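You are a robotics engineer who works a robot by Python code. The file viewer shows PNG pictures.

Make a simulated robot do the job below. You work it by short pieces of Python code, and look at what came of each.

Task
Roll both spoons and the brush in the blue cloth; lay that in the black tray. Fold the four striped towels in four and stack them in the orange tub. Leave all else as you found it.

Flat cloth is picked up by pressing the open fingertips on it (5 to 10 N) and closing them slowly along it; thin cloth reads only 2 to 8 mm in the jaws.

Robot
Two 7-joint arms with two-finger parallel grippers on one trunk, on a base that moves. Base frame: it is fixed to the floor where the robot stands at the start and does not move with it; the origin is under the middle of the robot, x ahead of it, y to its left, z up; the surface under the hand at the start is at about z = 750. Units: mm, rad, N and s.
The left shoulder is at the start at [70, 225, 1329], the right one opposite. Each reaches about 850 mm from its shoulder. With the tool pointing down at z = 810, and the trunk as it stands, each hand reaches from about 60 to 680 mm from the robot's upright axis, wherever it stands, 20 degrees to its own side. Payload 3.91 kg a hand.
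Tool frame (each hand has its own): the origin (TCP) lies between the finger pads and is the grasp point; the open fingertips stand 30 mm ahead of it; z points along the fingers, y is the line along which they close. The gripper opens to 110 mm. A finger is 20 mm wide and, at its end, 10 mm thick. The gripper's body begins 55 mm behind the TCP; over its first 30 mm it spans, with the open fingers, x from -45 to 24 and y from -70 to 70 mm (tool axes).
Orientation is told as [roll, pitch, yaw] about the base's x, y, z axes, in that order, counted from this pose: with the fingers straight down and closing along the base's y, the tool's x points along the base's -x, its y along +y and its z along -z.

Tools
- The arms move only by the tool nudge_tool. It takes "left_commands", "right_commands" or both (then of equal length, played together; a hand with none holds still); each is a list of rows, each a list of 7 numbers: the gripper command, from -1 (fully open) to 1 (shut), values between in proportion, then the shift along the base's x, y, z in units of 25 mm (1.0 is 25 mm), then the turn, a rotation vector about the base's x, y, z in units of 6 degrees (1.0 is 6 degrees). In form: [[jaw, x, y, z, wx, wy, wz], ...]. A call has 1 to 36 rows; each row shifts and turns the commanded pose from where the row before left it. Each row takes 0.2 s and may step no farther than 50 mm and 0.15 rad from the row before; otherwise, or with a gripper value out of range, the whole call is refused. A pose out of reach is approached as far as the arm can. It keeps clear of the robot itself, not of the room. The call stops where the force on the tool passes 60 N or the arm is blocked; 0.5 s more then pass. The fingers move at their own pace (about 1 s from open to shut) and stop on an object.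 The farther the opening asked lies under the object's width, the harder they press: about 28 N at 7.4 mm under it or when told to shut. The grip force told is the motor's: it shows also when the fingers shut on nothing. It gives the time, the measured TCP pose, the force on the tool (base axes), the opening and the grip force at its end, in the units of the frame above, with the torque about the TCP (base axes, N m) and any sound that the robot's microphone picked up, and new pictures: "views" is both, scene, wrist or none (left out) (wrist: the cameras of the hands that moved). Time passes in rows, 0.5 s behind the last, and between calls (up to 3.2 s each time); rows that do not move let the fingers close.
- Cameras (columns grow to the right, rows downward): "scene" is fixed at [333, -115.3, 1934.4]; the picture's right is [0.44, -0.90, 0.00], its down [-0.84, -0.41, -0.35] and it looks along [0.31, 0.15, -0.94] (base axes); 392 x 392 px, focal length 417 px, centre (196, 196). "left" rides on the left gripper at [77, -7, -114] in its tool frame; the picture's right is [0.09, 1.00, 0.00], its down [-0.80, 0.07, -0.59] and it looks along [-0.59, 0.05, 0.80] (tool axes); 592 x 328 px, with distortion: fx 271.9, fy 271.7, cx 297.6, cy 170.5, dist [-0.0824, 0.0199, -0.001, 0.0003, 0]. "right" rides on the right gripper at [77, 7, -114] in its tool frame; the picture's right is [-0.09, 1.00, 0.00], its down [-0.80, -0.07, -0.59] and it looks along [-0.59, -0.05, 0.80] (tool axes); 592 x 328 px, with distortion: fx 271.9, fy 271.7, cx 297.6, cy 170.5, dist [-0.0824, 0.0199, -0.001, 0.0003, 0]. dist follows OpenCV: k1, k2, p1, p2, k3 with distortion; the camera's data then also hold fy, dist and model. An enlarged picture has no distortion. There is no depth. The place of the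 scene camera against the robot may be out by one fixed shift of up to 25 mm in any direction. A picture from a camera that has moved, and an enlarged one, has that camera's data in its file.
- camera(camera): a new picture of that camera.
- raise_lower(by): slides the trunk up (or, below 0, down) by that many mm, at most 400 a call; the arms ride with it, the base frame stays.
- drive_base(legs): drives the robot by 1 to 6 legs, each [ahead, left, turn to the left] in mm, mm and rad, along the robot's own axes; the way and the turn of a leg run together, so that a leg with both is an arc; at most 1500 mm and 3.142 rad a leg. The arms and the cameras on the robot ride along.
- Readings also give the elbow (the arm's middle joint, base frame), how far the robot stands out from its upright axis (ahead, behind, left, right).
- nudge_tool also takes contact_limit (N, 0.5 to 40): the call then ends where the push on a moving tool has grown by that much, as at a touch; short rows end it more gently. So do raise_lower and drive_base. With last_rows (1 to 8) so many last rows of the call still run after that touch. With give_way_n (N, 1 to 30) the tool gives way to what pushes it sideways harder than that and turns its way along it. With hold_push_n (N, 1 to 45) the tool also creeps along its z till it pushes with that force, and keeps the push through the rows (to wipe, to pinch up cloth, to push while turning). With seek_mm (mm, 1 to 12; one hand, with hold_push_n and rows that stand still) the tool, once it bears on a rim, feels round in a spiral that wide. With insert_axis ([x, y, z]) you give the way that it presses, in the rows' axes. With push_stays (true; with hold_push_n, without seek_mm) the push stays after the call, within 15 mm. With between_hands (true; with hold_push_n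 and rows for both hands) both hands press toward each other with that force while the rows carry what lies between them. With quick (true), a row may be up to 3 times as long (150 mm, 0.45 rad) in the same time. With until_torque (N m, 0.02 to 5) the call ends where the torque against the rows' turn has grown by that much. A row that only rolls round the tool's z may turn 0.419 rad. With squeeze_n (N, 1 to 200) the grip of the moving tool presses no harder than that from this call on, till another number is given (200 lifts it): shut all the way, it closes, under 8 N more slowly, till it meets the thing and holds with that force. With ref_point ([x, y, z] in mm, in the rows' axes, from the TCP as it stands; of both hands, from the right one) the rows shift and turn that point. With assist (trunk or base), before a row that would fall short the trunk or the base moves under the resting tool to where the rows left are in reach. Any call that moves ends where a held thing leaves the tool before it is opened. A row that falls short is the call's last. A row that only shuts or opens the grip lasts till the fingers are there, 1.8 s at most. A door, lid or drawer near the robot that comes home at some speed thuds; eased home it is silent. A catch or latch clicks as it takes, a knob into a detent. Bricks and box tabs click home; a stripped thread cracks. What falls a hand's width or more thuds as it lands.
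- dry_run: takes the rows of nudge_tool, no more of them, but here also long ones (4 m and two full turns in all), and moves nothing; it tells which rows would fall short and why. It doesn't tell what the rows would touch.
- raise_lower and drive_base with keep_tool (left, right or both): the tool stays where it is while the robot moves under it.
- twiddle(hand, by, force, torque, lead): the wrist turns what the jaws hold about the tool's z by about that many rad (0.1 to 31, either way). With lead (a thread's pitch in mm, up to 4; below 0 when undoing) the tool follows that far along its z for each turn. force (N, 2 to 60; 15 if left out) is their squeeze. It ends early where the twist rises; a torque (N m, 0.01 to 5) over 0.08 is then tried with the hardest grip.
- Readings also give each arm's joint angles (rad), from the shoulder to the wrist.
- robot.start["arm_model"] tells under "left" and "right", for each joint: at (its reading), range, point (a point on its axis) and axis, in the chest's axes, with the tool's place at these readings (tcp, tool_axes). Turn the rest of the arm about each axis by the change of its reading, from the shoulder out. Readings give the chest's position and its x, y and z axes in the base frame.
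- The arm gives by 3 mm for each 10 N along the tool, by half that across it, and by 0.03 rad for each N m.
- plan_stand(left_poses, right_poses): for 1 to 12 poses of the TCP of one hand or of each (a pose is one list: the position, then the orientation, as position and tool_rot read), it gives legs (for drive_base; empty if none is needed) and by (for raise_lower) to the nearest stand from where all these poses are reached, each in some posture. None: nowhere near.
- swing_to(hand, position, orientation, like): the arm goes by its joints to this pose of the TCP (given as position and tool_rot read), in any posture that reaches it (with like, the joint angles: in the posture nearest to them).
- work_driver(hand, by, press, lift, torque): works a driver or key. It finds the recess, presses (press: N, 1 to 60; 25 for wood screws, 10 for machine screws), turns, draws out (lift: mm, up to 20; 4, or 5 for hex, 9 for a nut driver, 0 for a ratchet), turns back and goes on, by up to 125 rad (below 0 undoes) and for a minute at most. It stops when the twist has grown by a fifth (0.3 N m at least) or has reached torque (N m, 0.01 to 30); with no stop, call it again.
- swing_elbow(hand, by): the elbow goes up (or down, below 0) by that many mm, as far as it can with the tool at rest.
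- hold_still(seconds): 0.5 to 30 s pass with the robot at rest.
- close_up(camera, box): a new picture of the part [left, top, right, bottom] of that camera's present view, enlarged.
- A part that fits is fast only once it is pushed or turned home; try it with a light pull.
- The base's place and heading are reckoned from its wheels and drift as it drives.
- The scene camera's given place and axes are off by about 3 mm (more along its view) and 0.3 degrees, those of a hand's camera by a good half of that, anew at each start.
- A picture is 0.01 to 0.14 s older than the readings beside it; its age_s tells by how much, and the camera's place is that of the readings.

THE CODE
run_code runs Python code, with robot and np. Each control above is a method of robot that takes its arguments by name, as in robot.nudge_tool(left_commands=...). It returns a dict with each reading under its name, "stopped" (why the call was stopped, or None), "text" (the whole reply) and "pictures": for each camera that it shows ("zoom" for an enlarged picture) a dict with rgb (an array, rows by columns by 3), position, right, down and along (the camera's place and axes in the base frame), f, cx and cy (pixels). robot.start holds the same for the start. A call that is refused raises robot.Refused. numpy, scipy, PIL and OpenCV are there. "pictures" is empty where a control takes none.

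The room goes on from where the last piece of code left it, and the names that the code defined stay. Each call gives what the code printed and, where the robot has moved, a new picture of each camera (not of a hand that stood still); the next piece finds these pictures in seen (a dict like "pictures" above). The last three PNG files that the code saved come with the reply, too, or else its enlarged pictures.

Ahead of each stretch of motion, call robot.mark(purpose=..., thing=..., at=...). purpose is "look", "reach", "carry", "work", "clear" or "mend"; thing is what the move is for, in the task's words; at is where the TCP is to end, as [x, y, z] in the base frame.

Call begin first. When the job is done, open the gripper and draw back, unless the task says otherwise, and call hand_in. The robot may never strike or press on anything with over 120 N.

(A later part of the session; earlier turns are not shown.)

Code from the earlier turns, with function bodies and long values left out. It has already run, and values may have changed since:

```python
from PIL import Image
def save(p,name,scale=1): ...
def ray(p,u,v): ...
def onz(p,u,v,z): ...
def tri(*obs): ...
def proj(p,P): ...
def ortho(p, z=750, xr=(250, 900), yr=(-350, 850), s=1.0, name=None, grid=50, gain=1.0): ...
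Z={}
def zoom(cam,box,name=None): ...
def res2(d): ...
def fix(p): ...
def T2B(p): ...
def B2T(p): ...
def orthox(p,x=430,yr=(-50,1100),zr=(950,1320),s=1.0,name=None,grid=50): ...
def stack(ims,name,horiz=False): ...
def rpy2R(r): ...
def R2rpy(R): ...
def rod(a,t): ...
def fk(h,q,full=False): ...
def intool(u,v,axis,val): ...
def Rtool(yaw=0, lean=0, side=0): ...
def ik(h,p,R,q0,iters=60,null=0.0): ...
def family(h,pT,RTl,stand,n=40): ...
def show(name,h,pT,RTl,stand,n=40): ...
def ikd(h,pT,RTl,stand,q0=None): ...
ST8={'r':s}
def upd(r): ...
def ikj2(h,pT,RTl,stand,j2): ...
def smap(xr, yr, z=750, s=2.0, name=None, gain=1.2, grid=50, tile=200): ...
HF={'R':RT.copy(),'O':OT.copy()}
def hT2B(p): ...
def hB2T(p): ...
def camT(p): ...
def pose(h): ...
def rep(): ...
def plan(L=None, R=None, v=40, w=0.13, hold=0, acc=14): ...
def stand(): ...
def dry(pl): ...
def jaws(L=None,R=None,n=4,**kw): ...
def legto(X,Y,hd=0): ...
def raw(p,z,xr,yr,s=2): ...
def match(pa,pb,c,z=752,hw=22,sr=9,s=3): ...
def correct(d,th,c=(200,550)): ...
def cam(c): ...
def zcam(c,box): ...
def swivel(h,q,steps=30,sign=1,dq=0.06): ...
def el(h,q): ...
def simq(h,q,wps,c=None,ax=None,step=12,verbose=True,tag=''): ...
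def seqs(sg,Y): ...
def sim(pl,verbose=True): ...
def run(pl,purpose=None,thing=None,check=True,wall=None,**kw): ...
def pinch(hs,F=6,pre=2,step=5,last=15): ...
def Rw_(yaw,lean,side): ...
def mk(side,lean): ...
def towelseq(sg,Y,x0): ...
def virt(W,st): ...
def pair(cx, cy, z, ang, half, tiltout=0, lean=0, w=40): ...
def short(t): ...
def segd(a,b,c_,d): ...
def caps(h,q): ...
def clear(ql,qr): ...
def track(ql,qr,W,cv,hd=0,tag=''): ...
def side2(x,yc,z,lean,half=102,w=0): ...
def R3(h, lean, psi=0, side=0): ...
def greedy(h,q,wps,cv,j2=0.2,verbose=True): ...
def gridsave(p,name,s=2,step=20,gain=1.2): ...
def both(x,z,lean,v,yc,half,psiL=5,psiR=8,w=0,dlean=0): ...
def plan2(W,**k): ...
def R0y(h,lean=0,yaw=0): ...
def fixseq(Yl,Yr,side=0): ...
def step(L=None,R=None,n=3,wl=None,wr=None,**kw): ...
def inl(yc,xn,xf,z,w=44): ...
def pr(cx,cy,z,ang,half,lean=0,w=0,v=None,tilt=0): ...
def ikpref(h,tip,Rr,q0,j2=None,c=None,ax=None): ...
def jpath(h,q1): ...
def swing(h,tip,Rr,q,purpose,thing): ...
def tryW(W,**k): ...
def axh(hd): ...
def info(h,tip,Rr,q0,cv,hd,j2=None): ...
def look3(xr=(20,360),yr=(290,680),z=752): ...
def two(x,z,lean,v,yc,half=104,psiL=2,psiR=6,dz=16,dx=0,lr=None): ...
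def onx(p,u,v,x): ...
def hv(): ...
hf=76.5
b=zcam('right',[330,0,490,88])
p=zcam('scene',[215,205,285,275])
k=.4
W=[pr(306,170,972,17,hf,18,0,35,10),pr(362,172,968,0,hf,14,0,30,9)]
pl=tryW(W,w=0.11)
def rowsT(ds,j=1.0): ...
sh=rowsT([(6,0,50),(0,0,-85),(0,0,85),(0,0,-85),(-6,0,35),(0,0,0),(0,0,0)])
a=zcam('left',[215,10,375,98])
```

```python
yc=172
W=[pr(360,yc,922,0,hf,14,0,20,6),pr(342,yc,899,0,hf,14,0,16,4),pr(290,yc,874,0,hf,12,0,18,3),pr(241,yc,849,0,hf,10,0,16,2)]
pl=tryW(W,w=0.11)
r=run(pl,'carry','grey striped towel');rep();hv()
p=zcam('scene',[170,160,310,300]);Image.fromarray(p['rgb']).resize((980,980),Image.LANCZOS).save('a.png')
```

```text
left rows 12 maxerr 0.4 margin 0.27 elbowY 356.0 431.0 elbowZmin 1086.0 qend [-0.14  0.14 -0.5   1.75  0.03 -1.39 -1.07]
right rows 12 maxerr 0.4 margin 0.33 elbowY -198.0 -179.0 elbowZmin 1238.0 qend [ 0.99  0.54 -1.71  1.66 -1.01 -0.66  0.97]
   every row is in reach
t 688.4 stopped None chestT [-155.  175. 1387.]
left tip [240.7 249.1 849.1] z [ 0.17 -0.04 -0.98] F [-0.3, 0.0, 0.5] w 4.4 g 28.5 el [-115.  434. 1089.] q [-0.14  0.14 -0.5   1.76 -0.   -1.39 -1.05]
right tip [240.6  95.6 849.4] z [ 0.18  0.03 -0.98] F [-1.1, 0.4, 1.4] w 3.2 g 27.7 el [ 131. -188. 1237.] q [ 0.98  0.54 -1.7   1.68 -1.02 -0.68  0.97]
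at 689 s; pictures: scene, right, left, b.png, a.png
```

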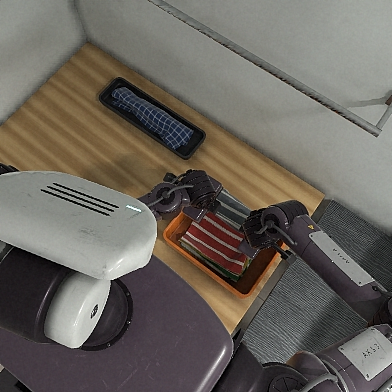

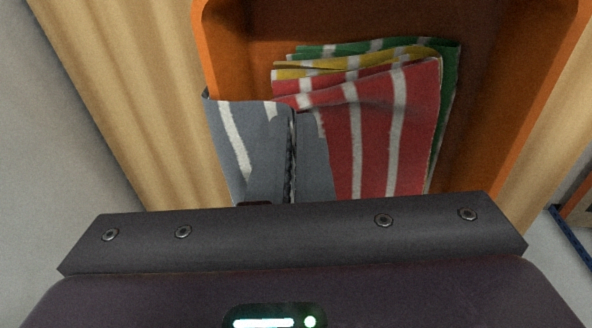

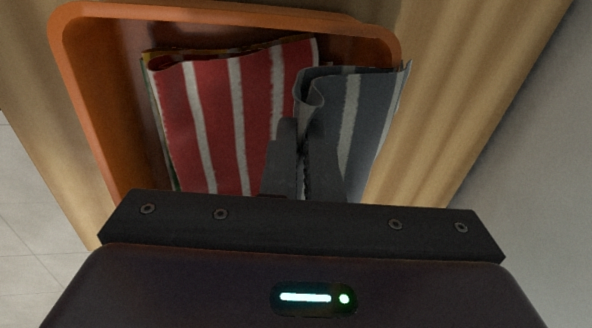

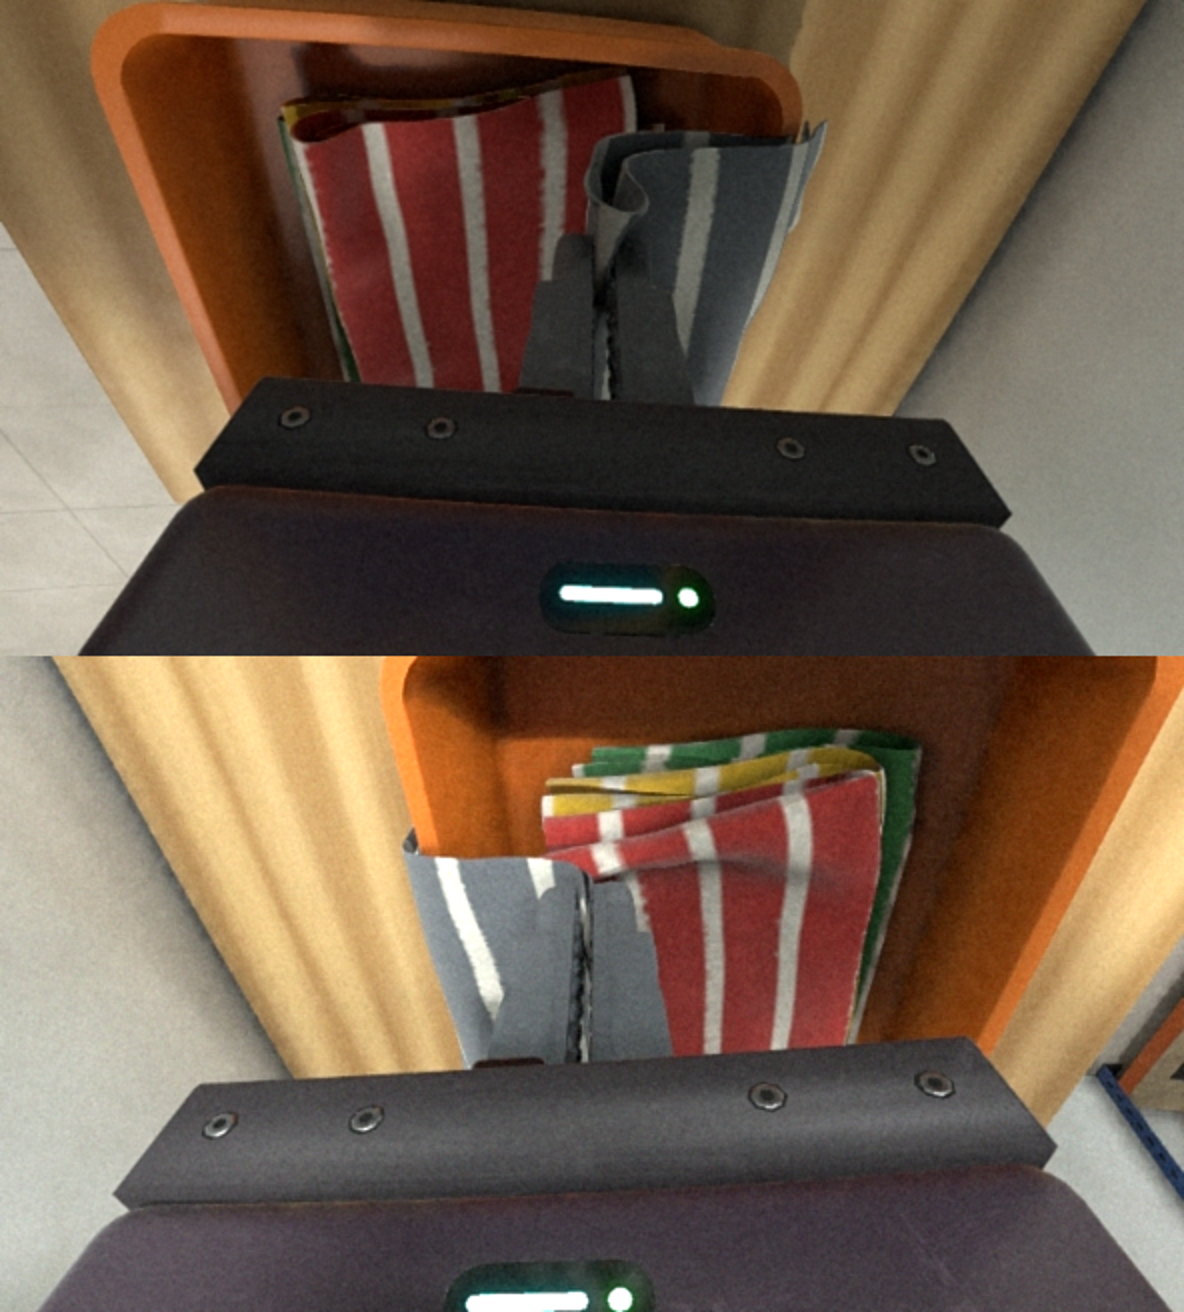

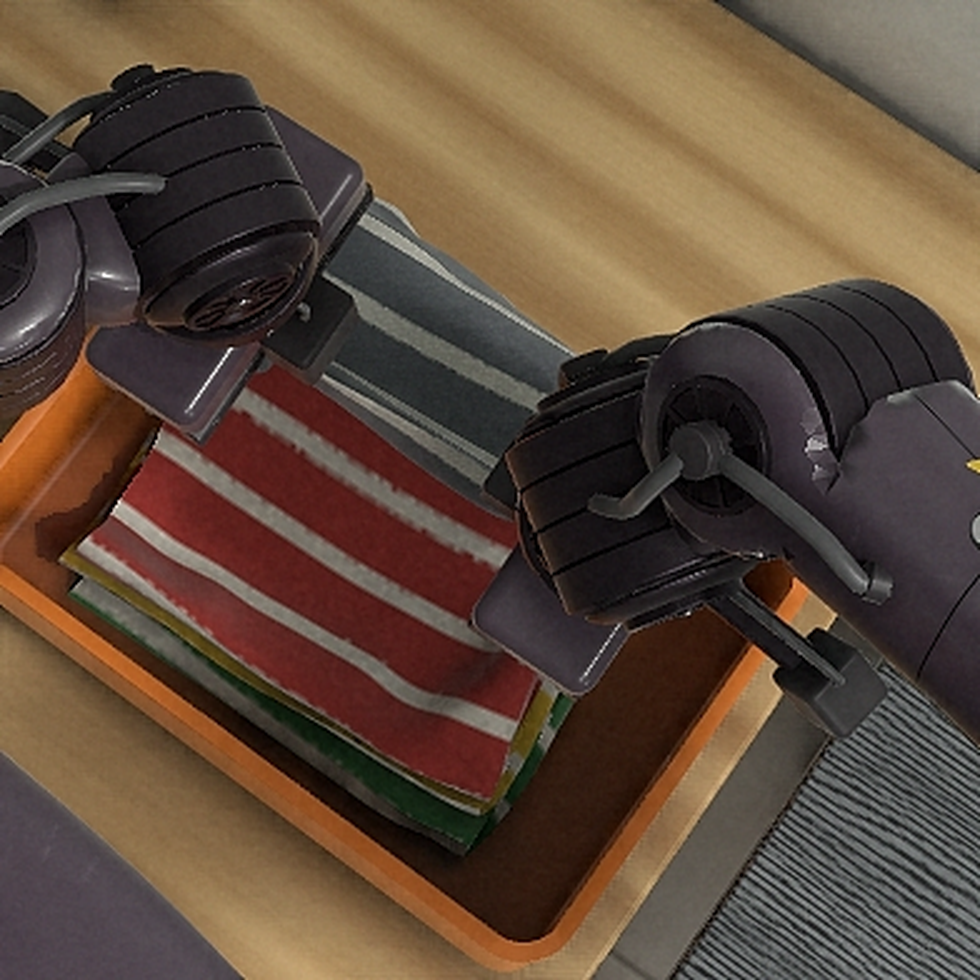

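```python
def pr2(cx,z,lean,v,dzr=0,yc=172):
    a,b=pr(cx,yc,z,0,hf,lean,0,v,0);return a,(b[0]+np.array([0,0,dzr]),)+b[1:]
W=[pr2(197,821,9,16,3),pr2(174,803,8,10,5),pr2(160,792,8,6,6)]
pl=tryW(W,w=0.11,hold=1)
r=run(pl,'carry','grey striped towel');rep();hv()
p=zcam('scene',[170,160,310,300]);Image.fromarray(p['rgb']).resize((980,980),Image.LANCZOS).save('a.png')
```

```text
left rows 11 maxerr 0.3 margin 0.54 elbowY 431.0 469.0 elbowZmin 1089.0 qend [-0.23  0.27 -0.68  1.73  0.1  -1.27 -0.95]
right rows 11 maxerr 0.3 margin 0.45 elbowY -187.0 -181.0 elbowZmin 1208.0 qend [ 0.86  0.52 -1.81  1.68 -0.9  -0.78  0.98]
   every row is in reach
t 691.7 stopped None chestT [-156.  175. 1386.]
left tip [159.7 248.6 792.4] z [ 0.14  0.   -0.99] F [-0.2, 0.0, -0.4] w 4.4 g 28.0 el [-143.  470. 1099.] q [-0.24  0.28 -0.69  1.74  0.16 -1.27 -0.99]
right tip [160.1  95.  798.3] z [ 0.13 -0.01 -0.99] F [-1.4, -0.3, 1.3] w 3.2 g 28.3 el [ 114. -180. 1208.] q [ 0.87  0.51 -1.81  1.69 -0.92 -0.78  1.  ]
at 692 s; pictures: scene, right, left, b.png, a.png
```

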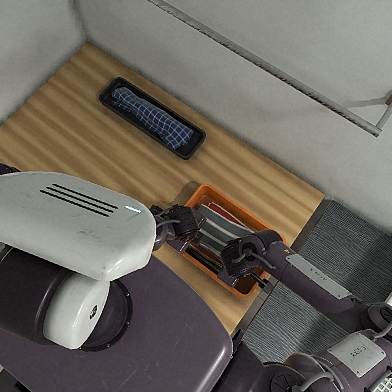

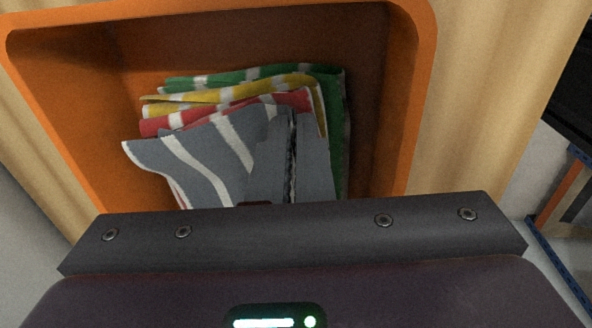

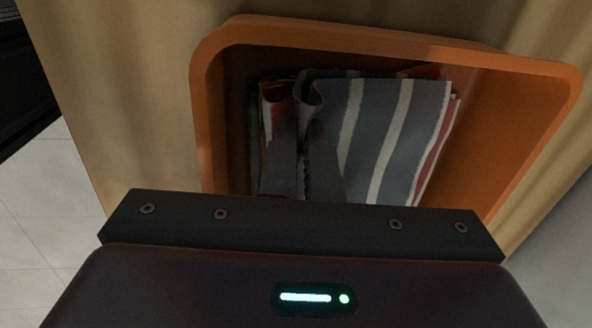

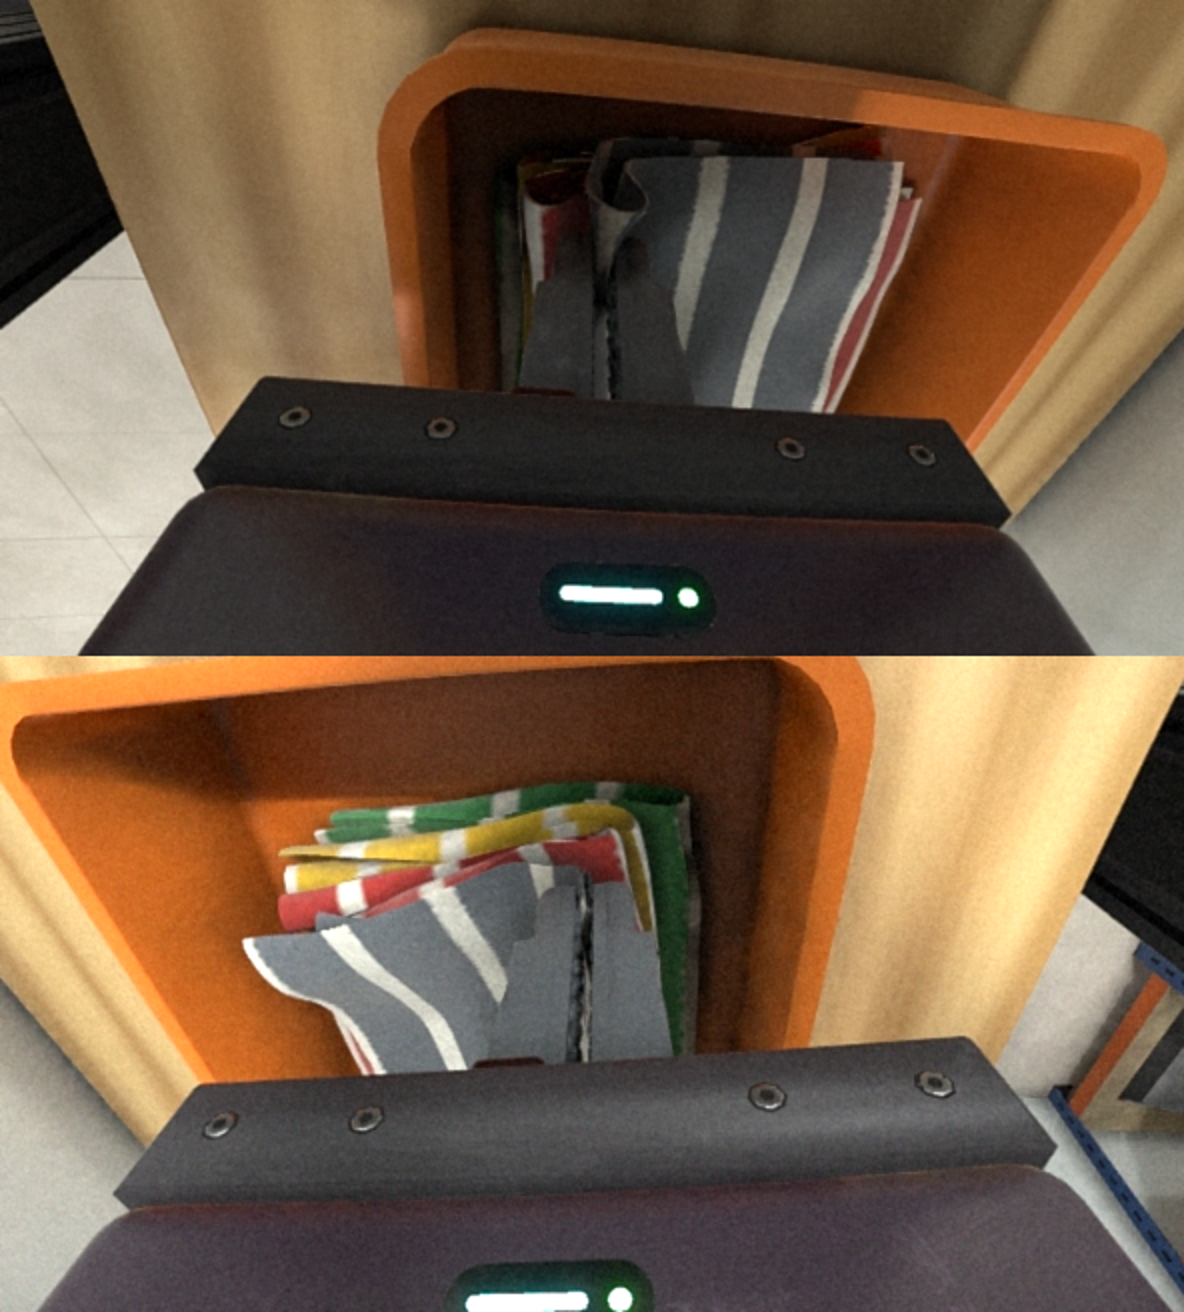

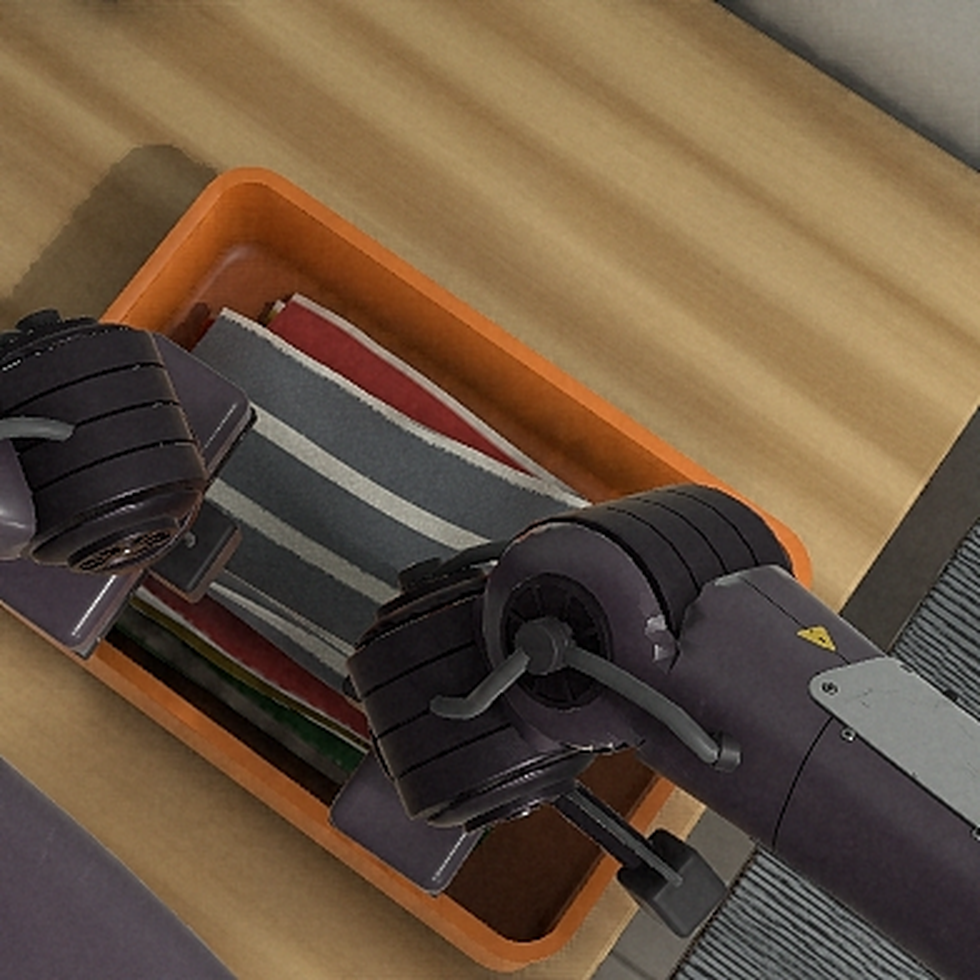

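```python
robot.mark(purpose='clear',thing='grey striped towel',at=[float(x) for x in ST8['r']['left_position']])
jaws(28,28);rep();hv()
```

```text
t 693.3 stopped None chestT [-156.  175. 1386.]
left tip [160.1 248.4 792.5] z [ 0.14  0.   -0.99] F [-0.3, 0.8, -0.5] w 27.6 g 0.2 el [-142.  469. 1099.] q [-0.24  0.27 -0.69  1.74  0.15 -1.27 -0.99]
right tip [160.2  94.3 797.7] z [ 0.13 -0.01 -0.99] F [-0.9, -0.8, 1.9] w 28.0 g 0.1 el [ 113. -181. 1208.] q [ 0.87  0.52 -1.81  1.69 -0.92 -0.78  1.  ]
at 693 s; pictures: scene, right, left, b.png
```

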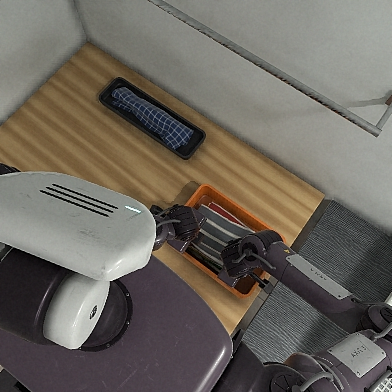

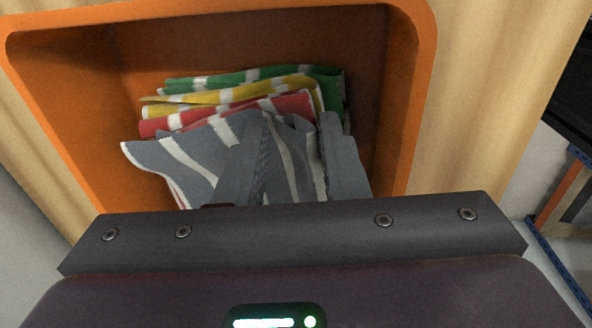

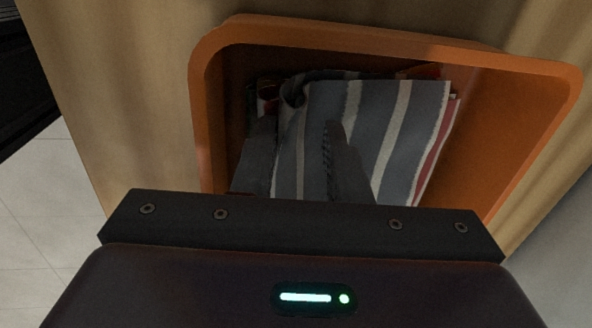

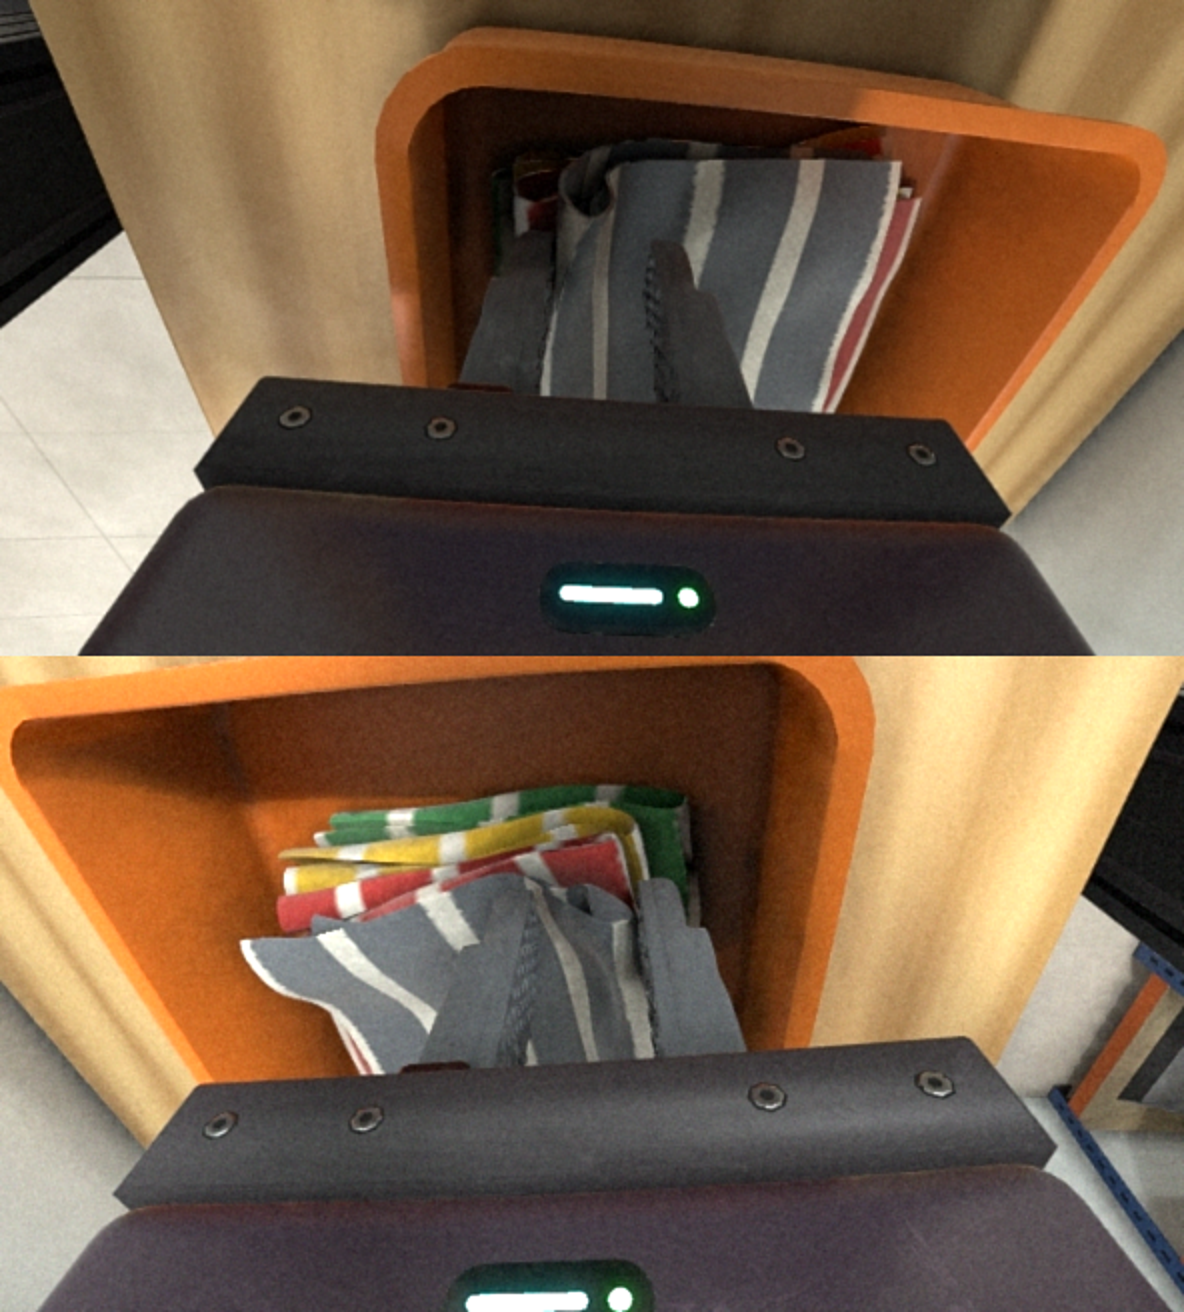

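```python
def pr3(cx,z,lean,w,v,dzr=0,half=76.5,yc=172):
    a,b=pr(cx,yc,z,0,half,lean,w,v,0);return a,(b[0]+np.array([0,0,dzr]),)+b[1:]
W=[pr3(153,808,8,28,6,5),pr3(148,885,10,40,22,0,half=95)]
pl=tryW(W,w=0.11)
r=run(pl,'clear','grey striped towel');rep();hv()
p=zcam('scene',[170,160,310,300]);Image.fromarray(p['rgb']).resize((980,980),Image.LANCZOS).save('a.png')
```

```text
left rows 8 maxerr 0.3 margin 0.44 elbowY 467.0 505.0 elbowZmin 1098.0 qend [-0.3   0.4  -0.68  2.07  0.19 -1.46 -0.99]
right rows 8 maxerr 0.4 margin 0.26 elbowY -213.0 -180.0 elbowZmin 1209.0 qend [ 0.95  0.64 -1.72  2.   -1.21 -0.83  1.25]
   every row is in reach
t 695.3 stopped None chestT [-156.  175. 1387.]
left tip [147.3 267.4 884.4] z [ 0.17 -0.   -0.99] F [-0.6, 0.1, 0.0] w 38.4 g 0.1 el [-160.  506. 1116.] q [-0.31  0.4  -0.68  2.08  0.17 -1.46 -0.97]
right tip [148.2  76.8 885.9] z [ 0.18  0.   -0.98] F [-0.5, -1.0, 1.0] w 39.2 g 0.0 el [ 112. -215. 1238.] q [ 0.95  0.65 -1.72  2.01 -1.2  -0.85  1.25]
at 695 s; pictures: scene, right, left, b.png, a.png
```

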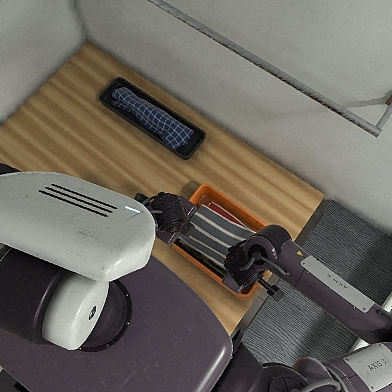

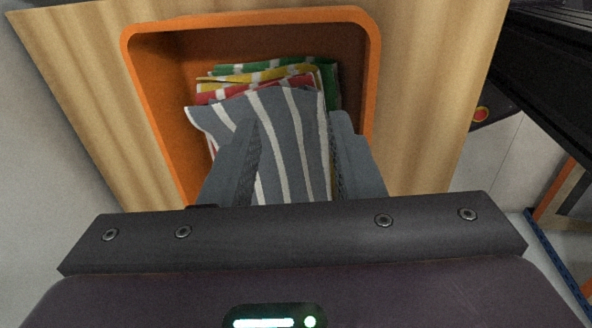

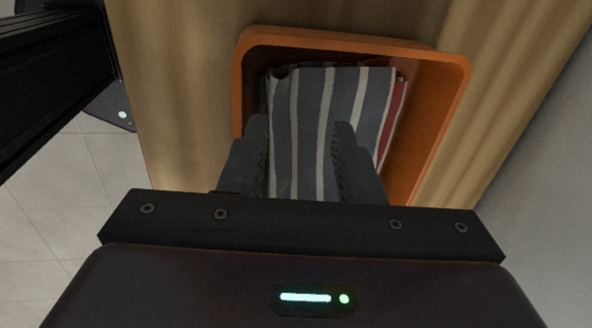

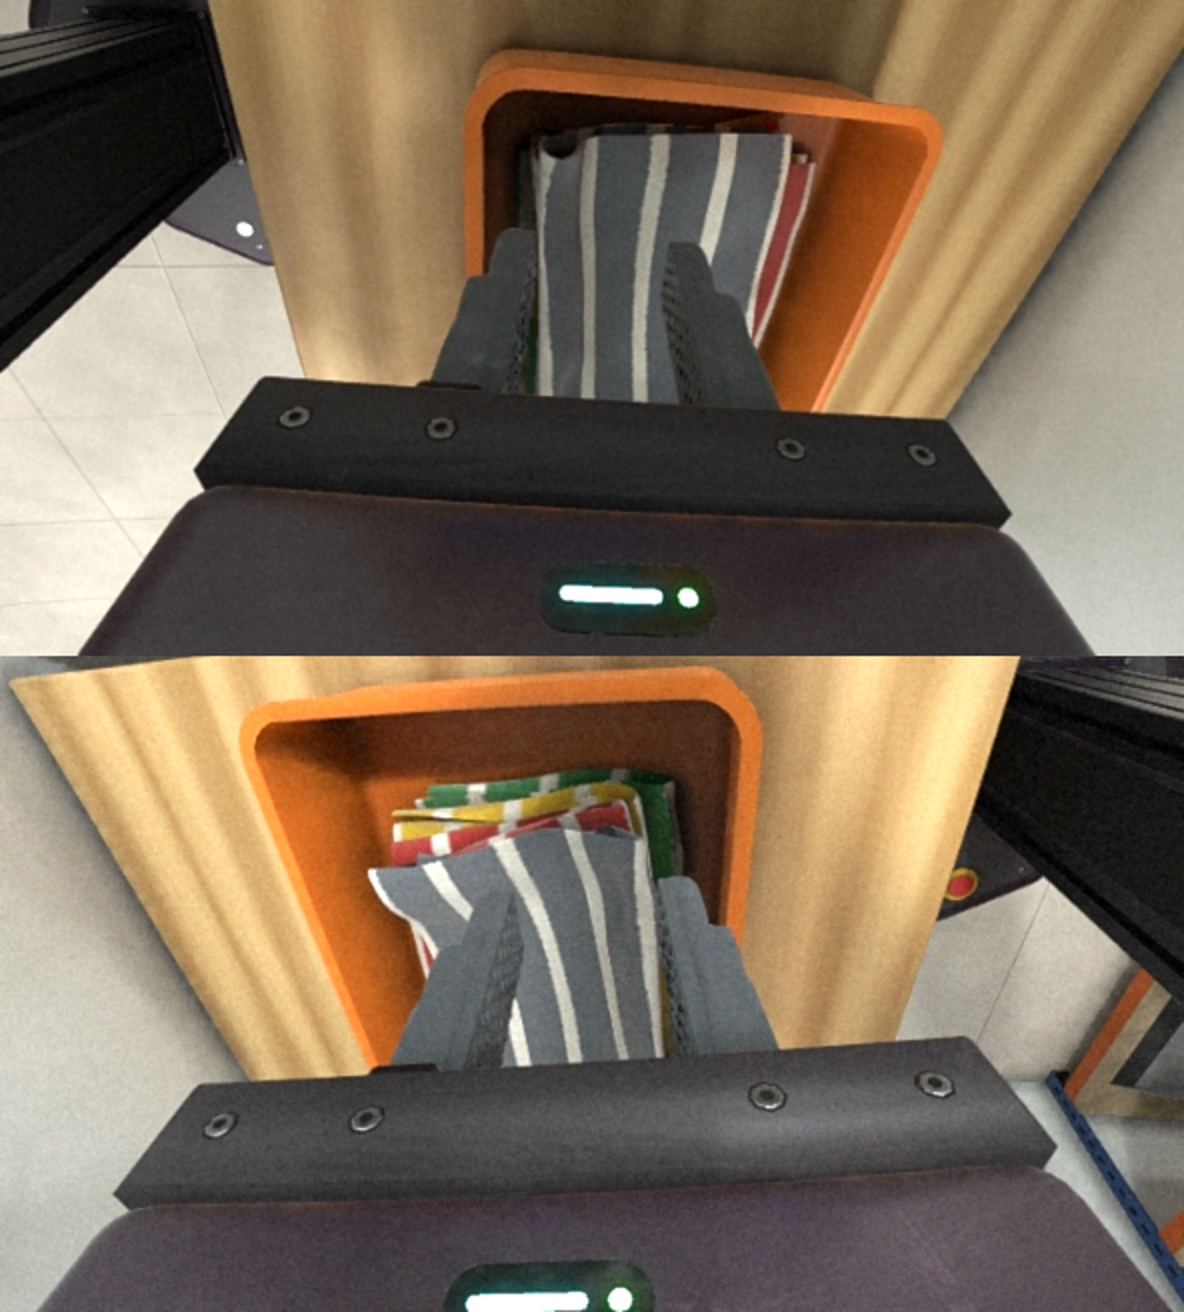

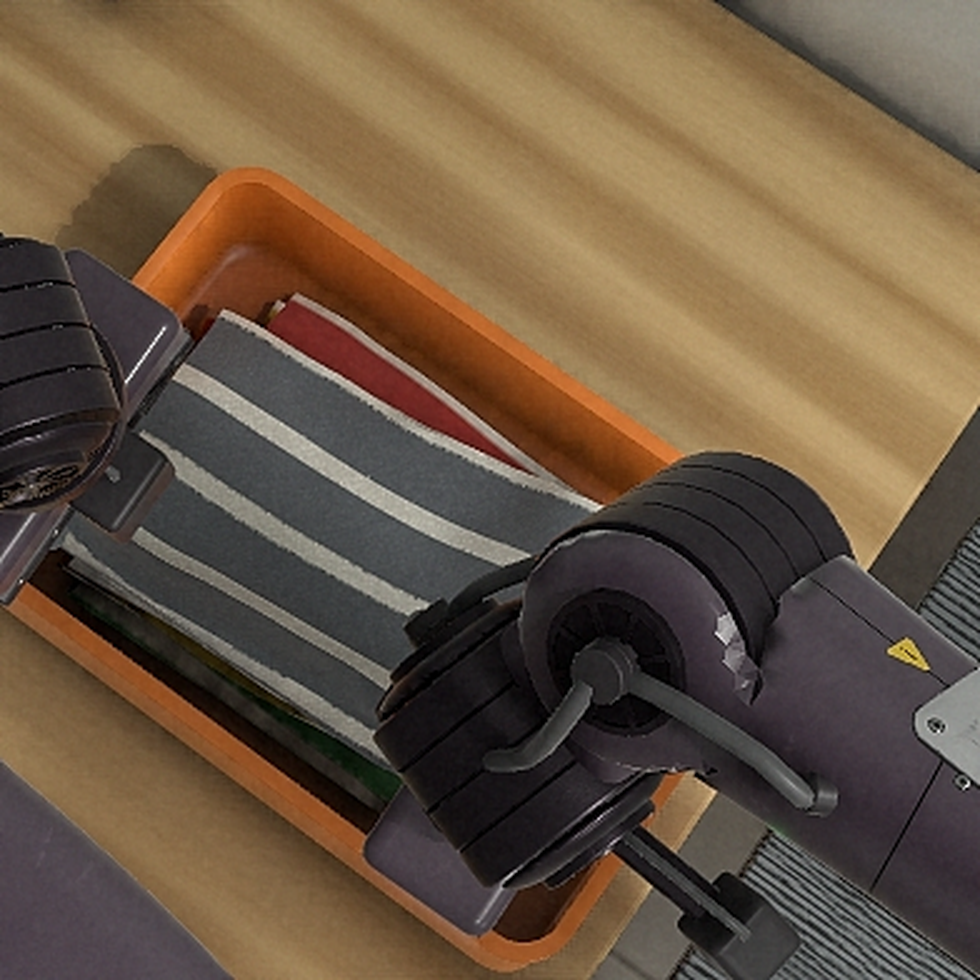

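```python
b=zcam('right',[170,45,360,150]);a=zcam('left',[240,40,430,145])
Image.fromarray(np.vstack([np.clip(a['rgb']*1.8,0,255).astype(np.uint8),np.clip(b['rgb']*1.3,0,255).astype(np.uint8)])).resize((1184,1312),Image.LANCZOS).save('b.png')
Z['e1']=b;Z['e1L']=a
```

```text
at 695 s; pictures: b.png
```

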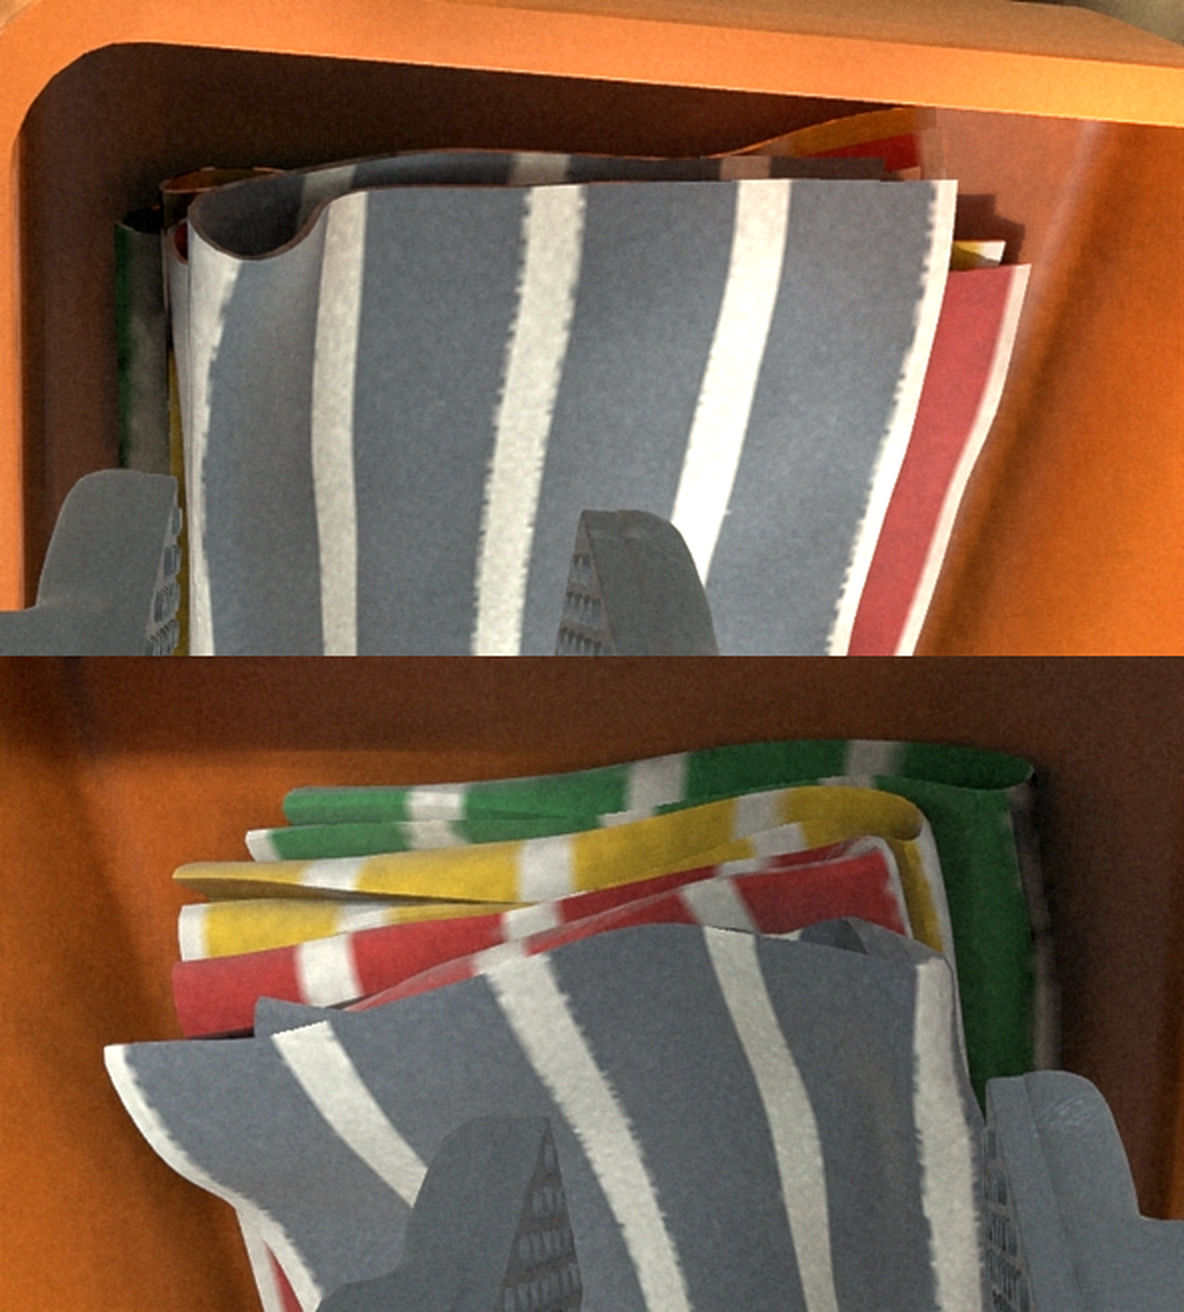

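```python
L=[((70,360,915),Rtool(-90,10),90,30)];R=[((70,-20,915),Rtool(90,10),90,30)]
pl=plan(L=L,R=R);sim(pl);print(dry(pl))
```

```text
left rows 6 maxerr 0.4 margin 0.13 elbowY 503.0 529.0 elbowZmin 1114.0 qend [-0.86  0.41 -0.27  2.38  0.12 -1.3  -1.2 ]
right rows 6 maxerr 0.3 margin 0.16 elbowY -313.0 -215.0 elbowZmin 1239.0 qend [ 0.93  1.13 -1.85  2.36 -0.92 -0.93  0.94]
every row is in reach
at 695 s; pictures: scene
```

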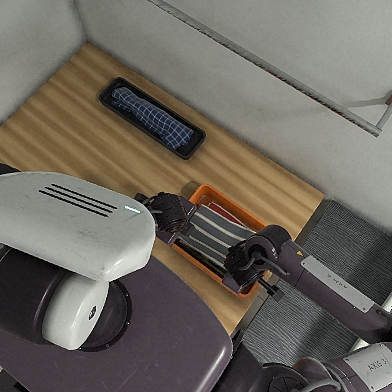

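```python
pl=plan(L=[((140,275,905),Rtool(-90,10),100,6)],R=[((140,72,905),Rtool(90,10),100,6)]);sim(pl);print(dry(pl))
r=run(pl,'clear','grey striped towel')
robot.mark(purpose='clear',thing='grey striped towel',at=[float(x) for x in hT2B([-50,275,935])])
r=upd(robot.drive_base(legs=[[-190.,0.,0.]]));rep();hv()
p=zcam('scene',[165,175,295,305]);Image.fromarray(p['rgb']).resize((1040,1040),Image.LANCZOS).save('a.png')
```

```text
left rows 4 maxerr 0.1 margin 0.36 elbowY 503.0 513.0 elbowZmin 1114.0 qend [-0.34  0.43 -0.66  2.15  0.17 -1.5  -0.98]
right rows 4 maxerr 0.2 margin 0.18 elbowY -218.0 -215.0 elbowZmin 1239.0 qend [ 0.97  0.66 -1.7   2.07 -1.29 -0.82  1.33]
every row is in reach
t 698.7 stopped None chestT [-349.  175. 1387.]
left tip [-52.2 276.2 905.4] z [ 0.18 -0.   -0.98] F [-1.5, 0.3, 0.9] w 99.6 g 0.1 el [-359.  519. 1122.] q [-0.34  0.45 -0.67  2.17  0.18 -1.49 -0.96]
right tip [-51.4  73.  904.9] z [ 0.17  0.   -0.99] F [-0.6, -1.7, 0.7] w 99.6 g 0.1 el [ -77. -218. 1243.] q [ 0.96  0.66 -1.7   2.08 -1.3  -0.83  1.34]
at 699 s; pictures: scene, right, left, b.png, a.png
```

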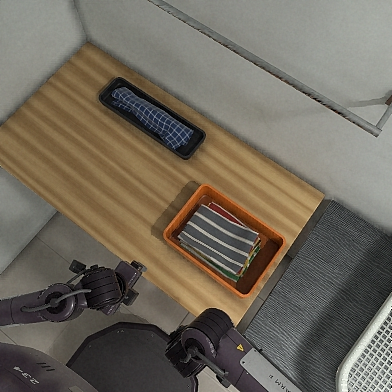

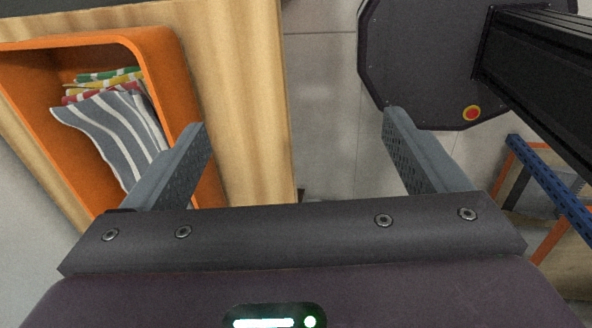

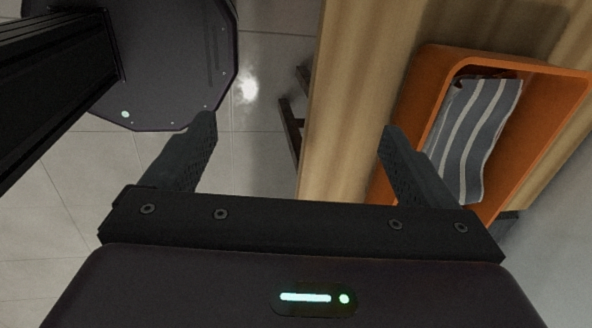

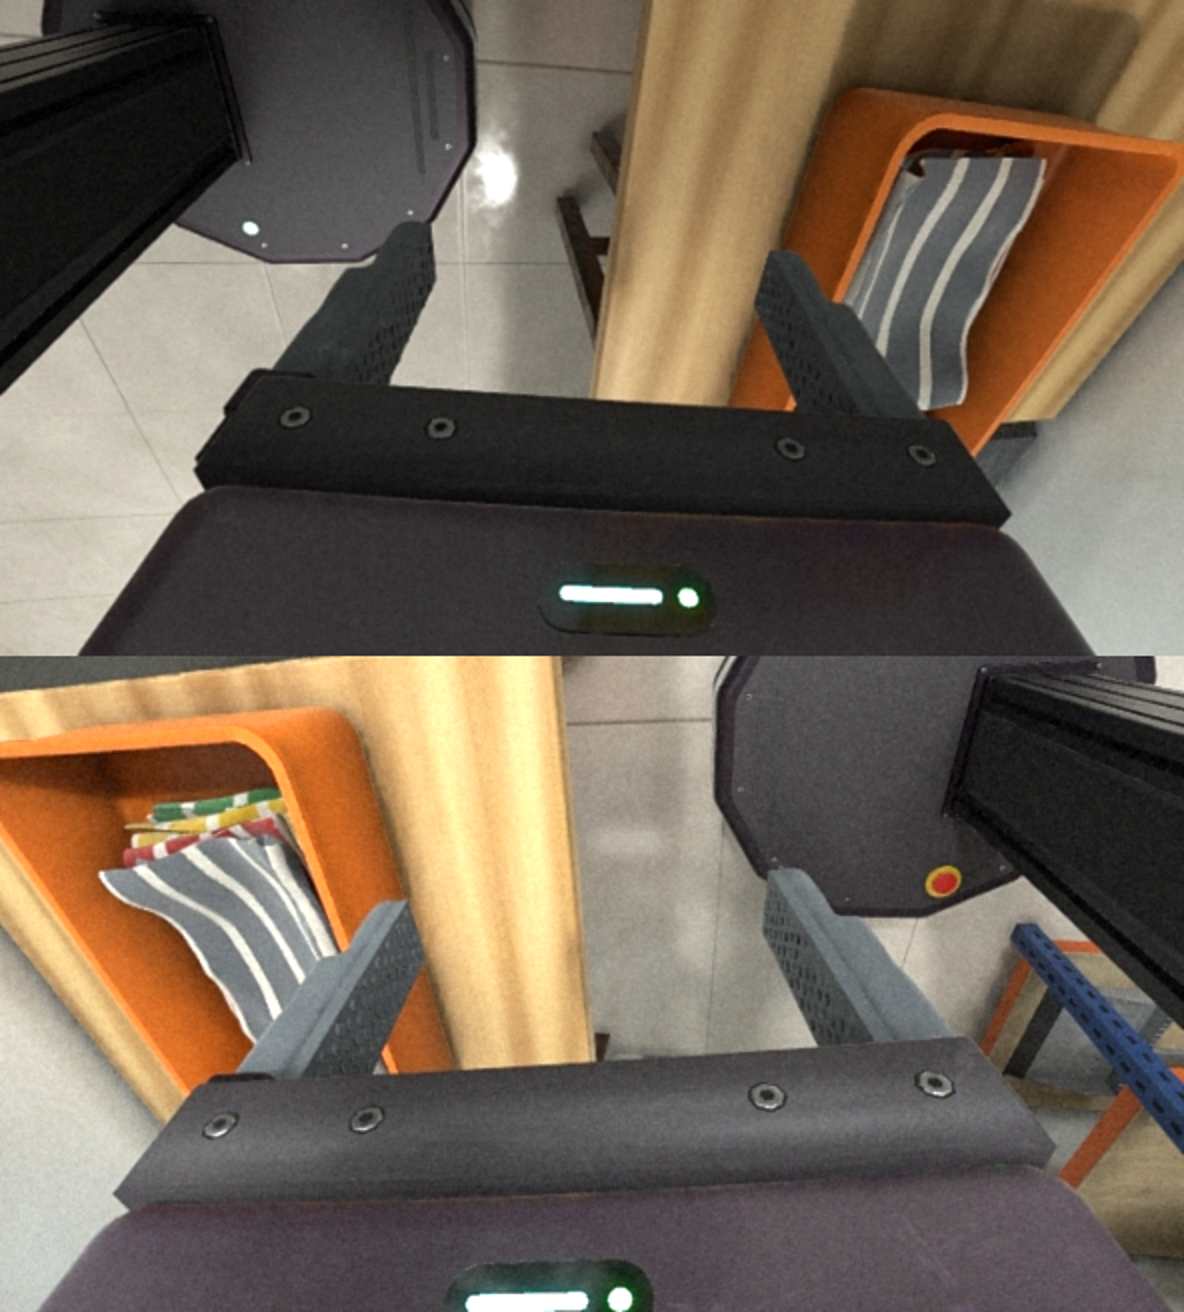

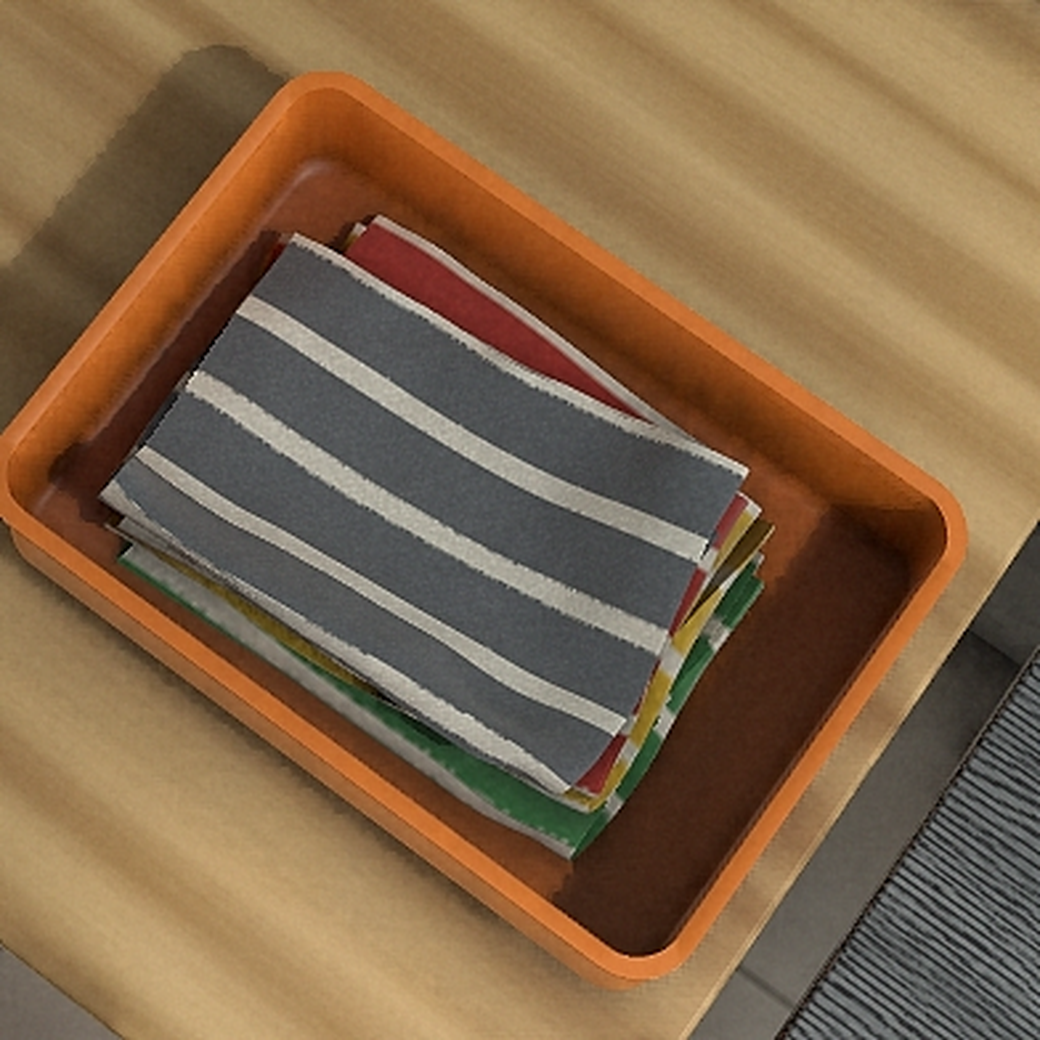

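```python
k=392/1040;A=cam('left');B=cam('right');e=Z['e1'];eL=Z['e1L']
print('far right',tri((p,748*k,470*k),(e,53,195),(B,49.5,108),(A,483,201)))
print('far left',tri((p,294*k,234*k),(eL,478,90.5),(A,523,79)))
print('near left',tri((p,101*k,496*k),(eL,96,110)))
print('near right',tri((p,568*k,792*k),(e,472,150)))
print('stripe6 right',tri((p,665*k,640*k),(e,260,152)),'stripe6 left',tri((p,192*k,381*k),(eL,278,93)))
print('stripe5 right',tri((p,622*k,725*k),(e,365,137)),'stripe7 right',tri((p,703*k,550*k),(e,151,187)))
s=cam('scene');ref=Z['ref']['rgb'] if isinstance(Z['ref'],dict) else Z['ref']
Image.fromarray(np.hstack([ref,s['rgb'],((ref.astype(int)+s['rgb'])//2).astype(np.uint8)])).resize((1764,588),Image.LANCZOS).save('a.png')
q=zcam('scene',[92,62,212,182]);Image.fromarray(np.clip(q['rgb']*1.5,0,255).astype(np.uint8)).resize((1000,1000),Image.LANCZOS).save('b.png')
```

```text
far right (array([277.6,  94.9, 804.9]), [0.2, 1.8, 1.4, 1.5])
far left (array([260.6, 278.7, 775.7]), [0.7, 0.9, 0.8])
near left (array([137.1, 272.5, 790.7]), [0.2, 0.2])
near right (array([142.6,  79.8, 815.8]), [3.0, 3.0])
stripe6 right (array([210.3,  85.4, 794.1]), [2.9, 2.9]) stripe6 left (array([193.6, 275.2, 777.3]), [0.7, 0.7])
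stripe5 right (array([174.8,  79.5, 802.5]), [3.0, 3.0]) stripe7 right (array([243.3,  92.4, 803.1]), [1.7, 1.7])
at 699 s; pictures: a.png, b.png
```

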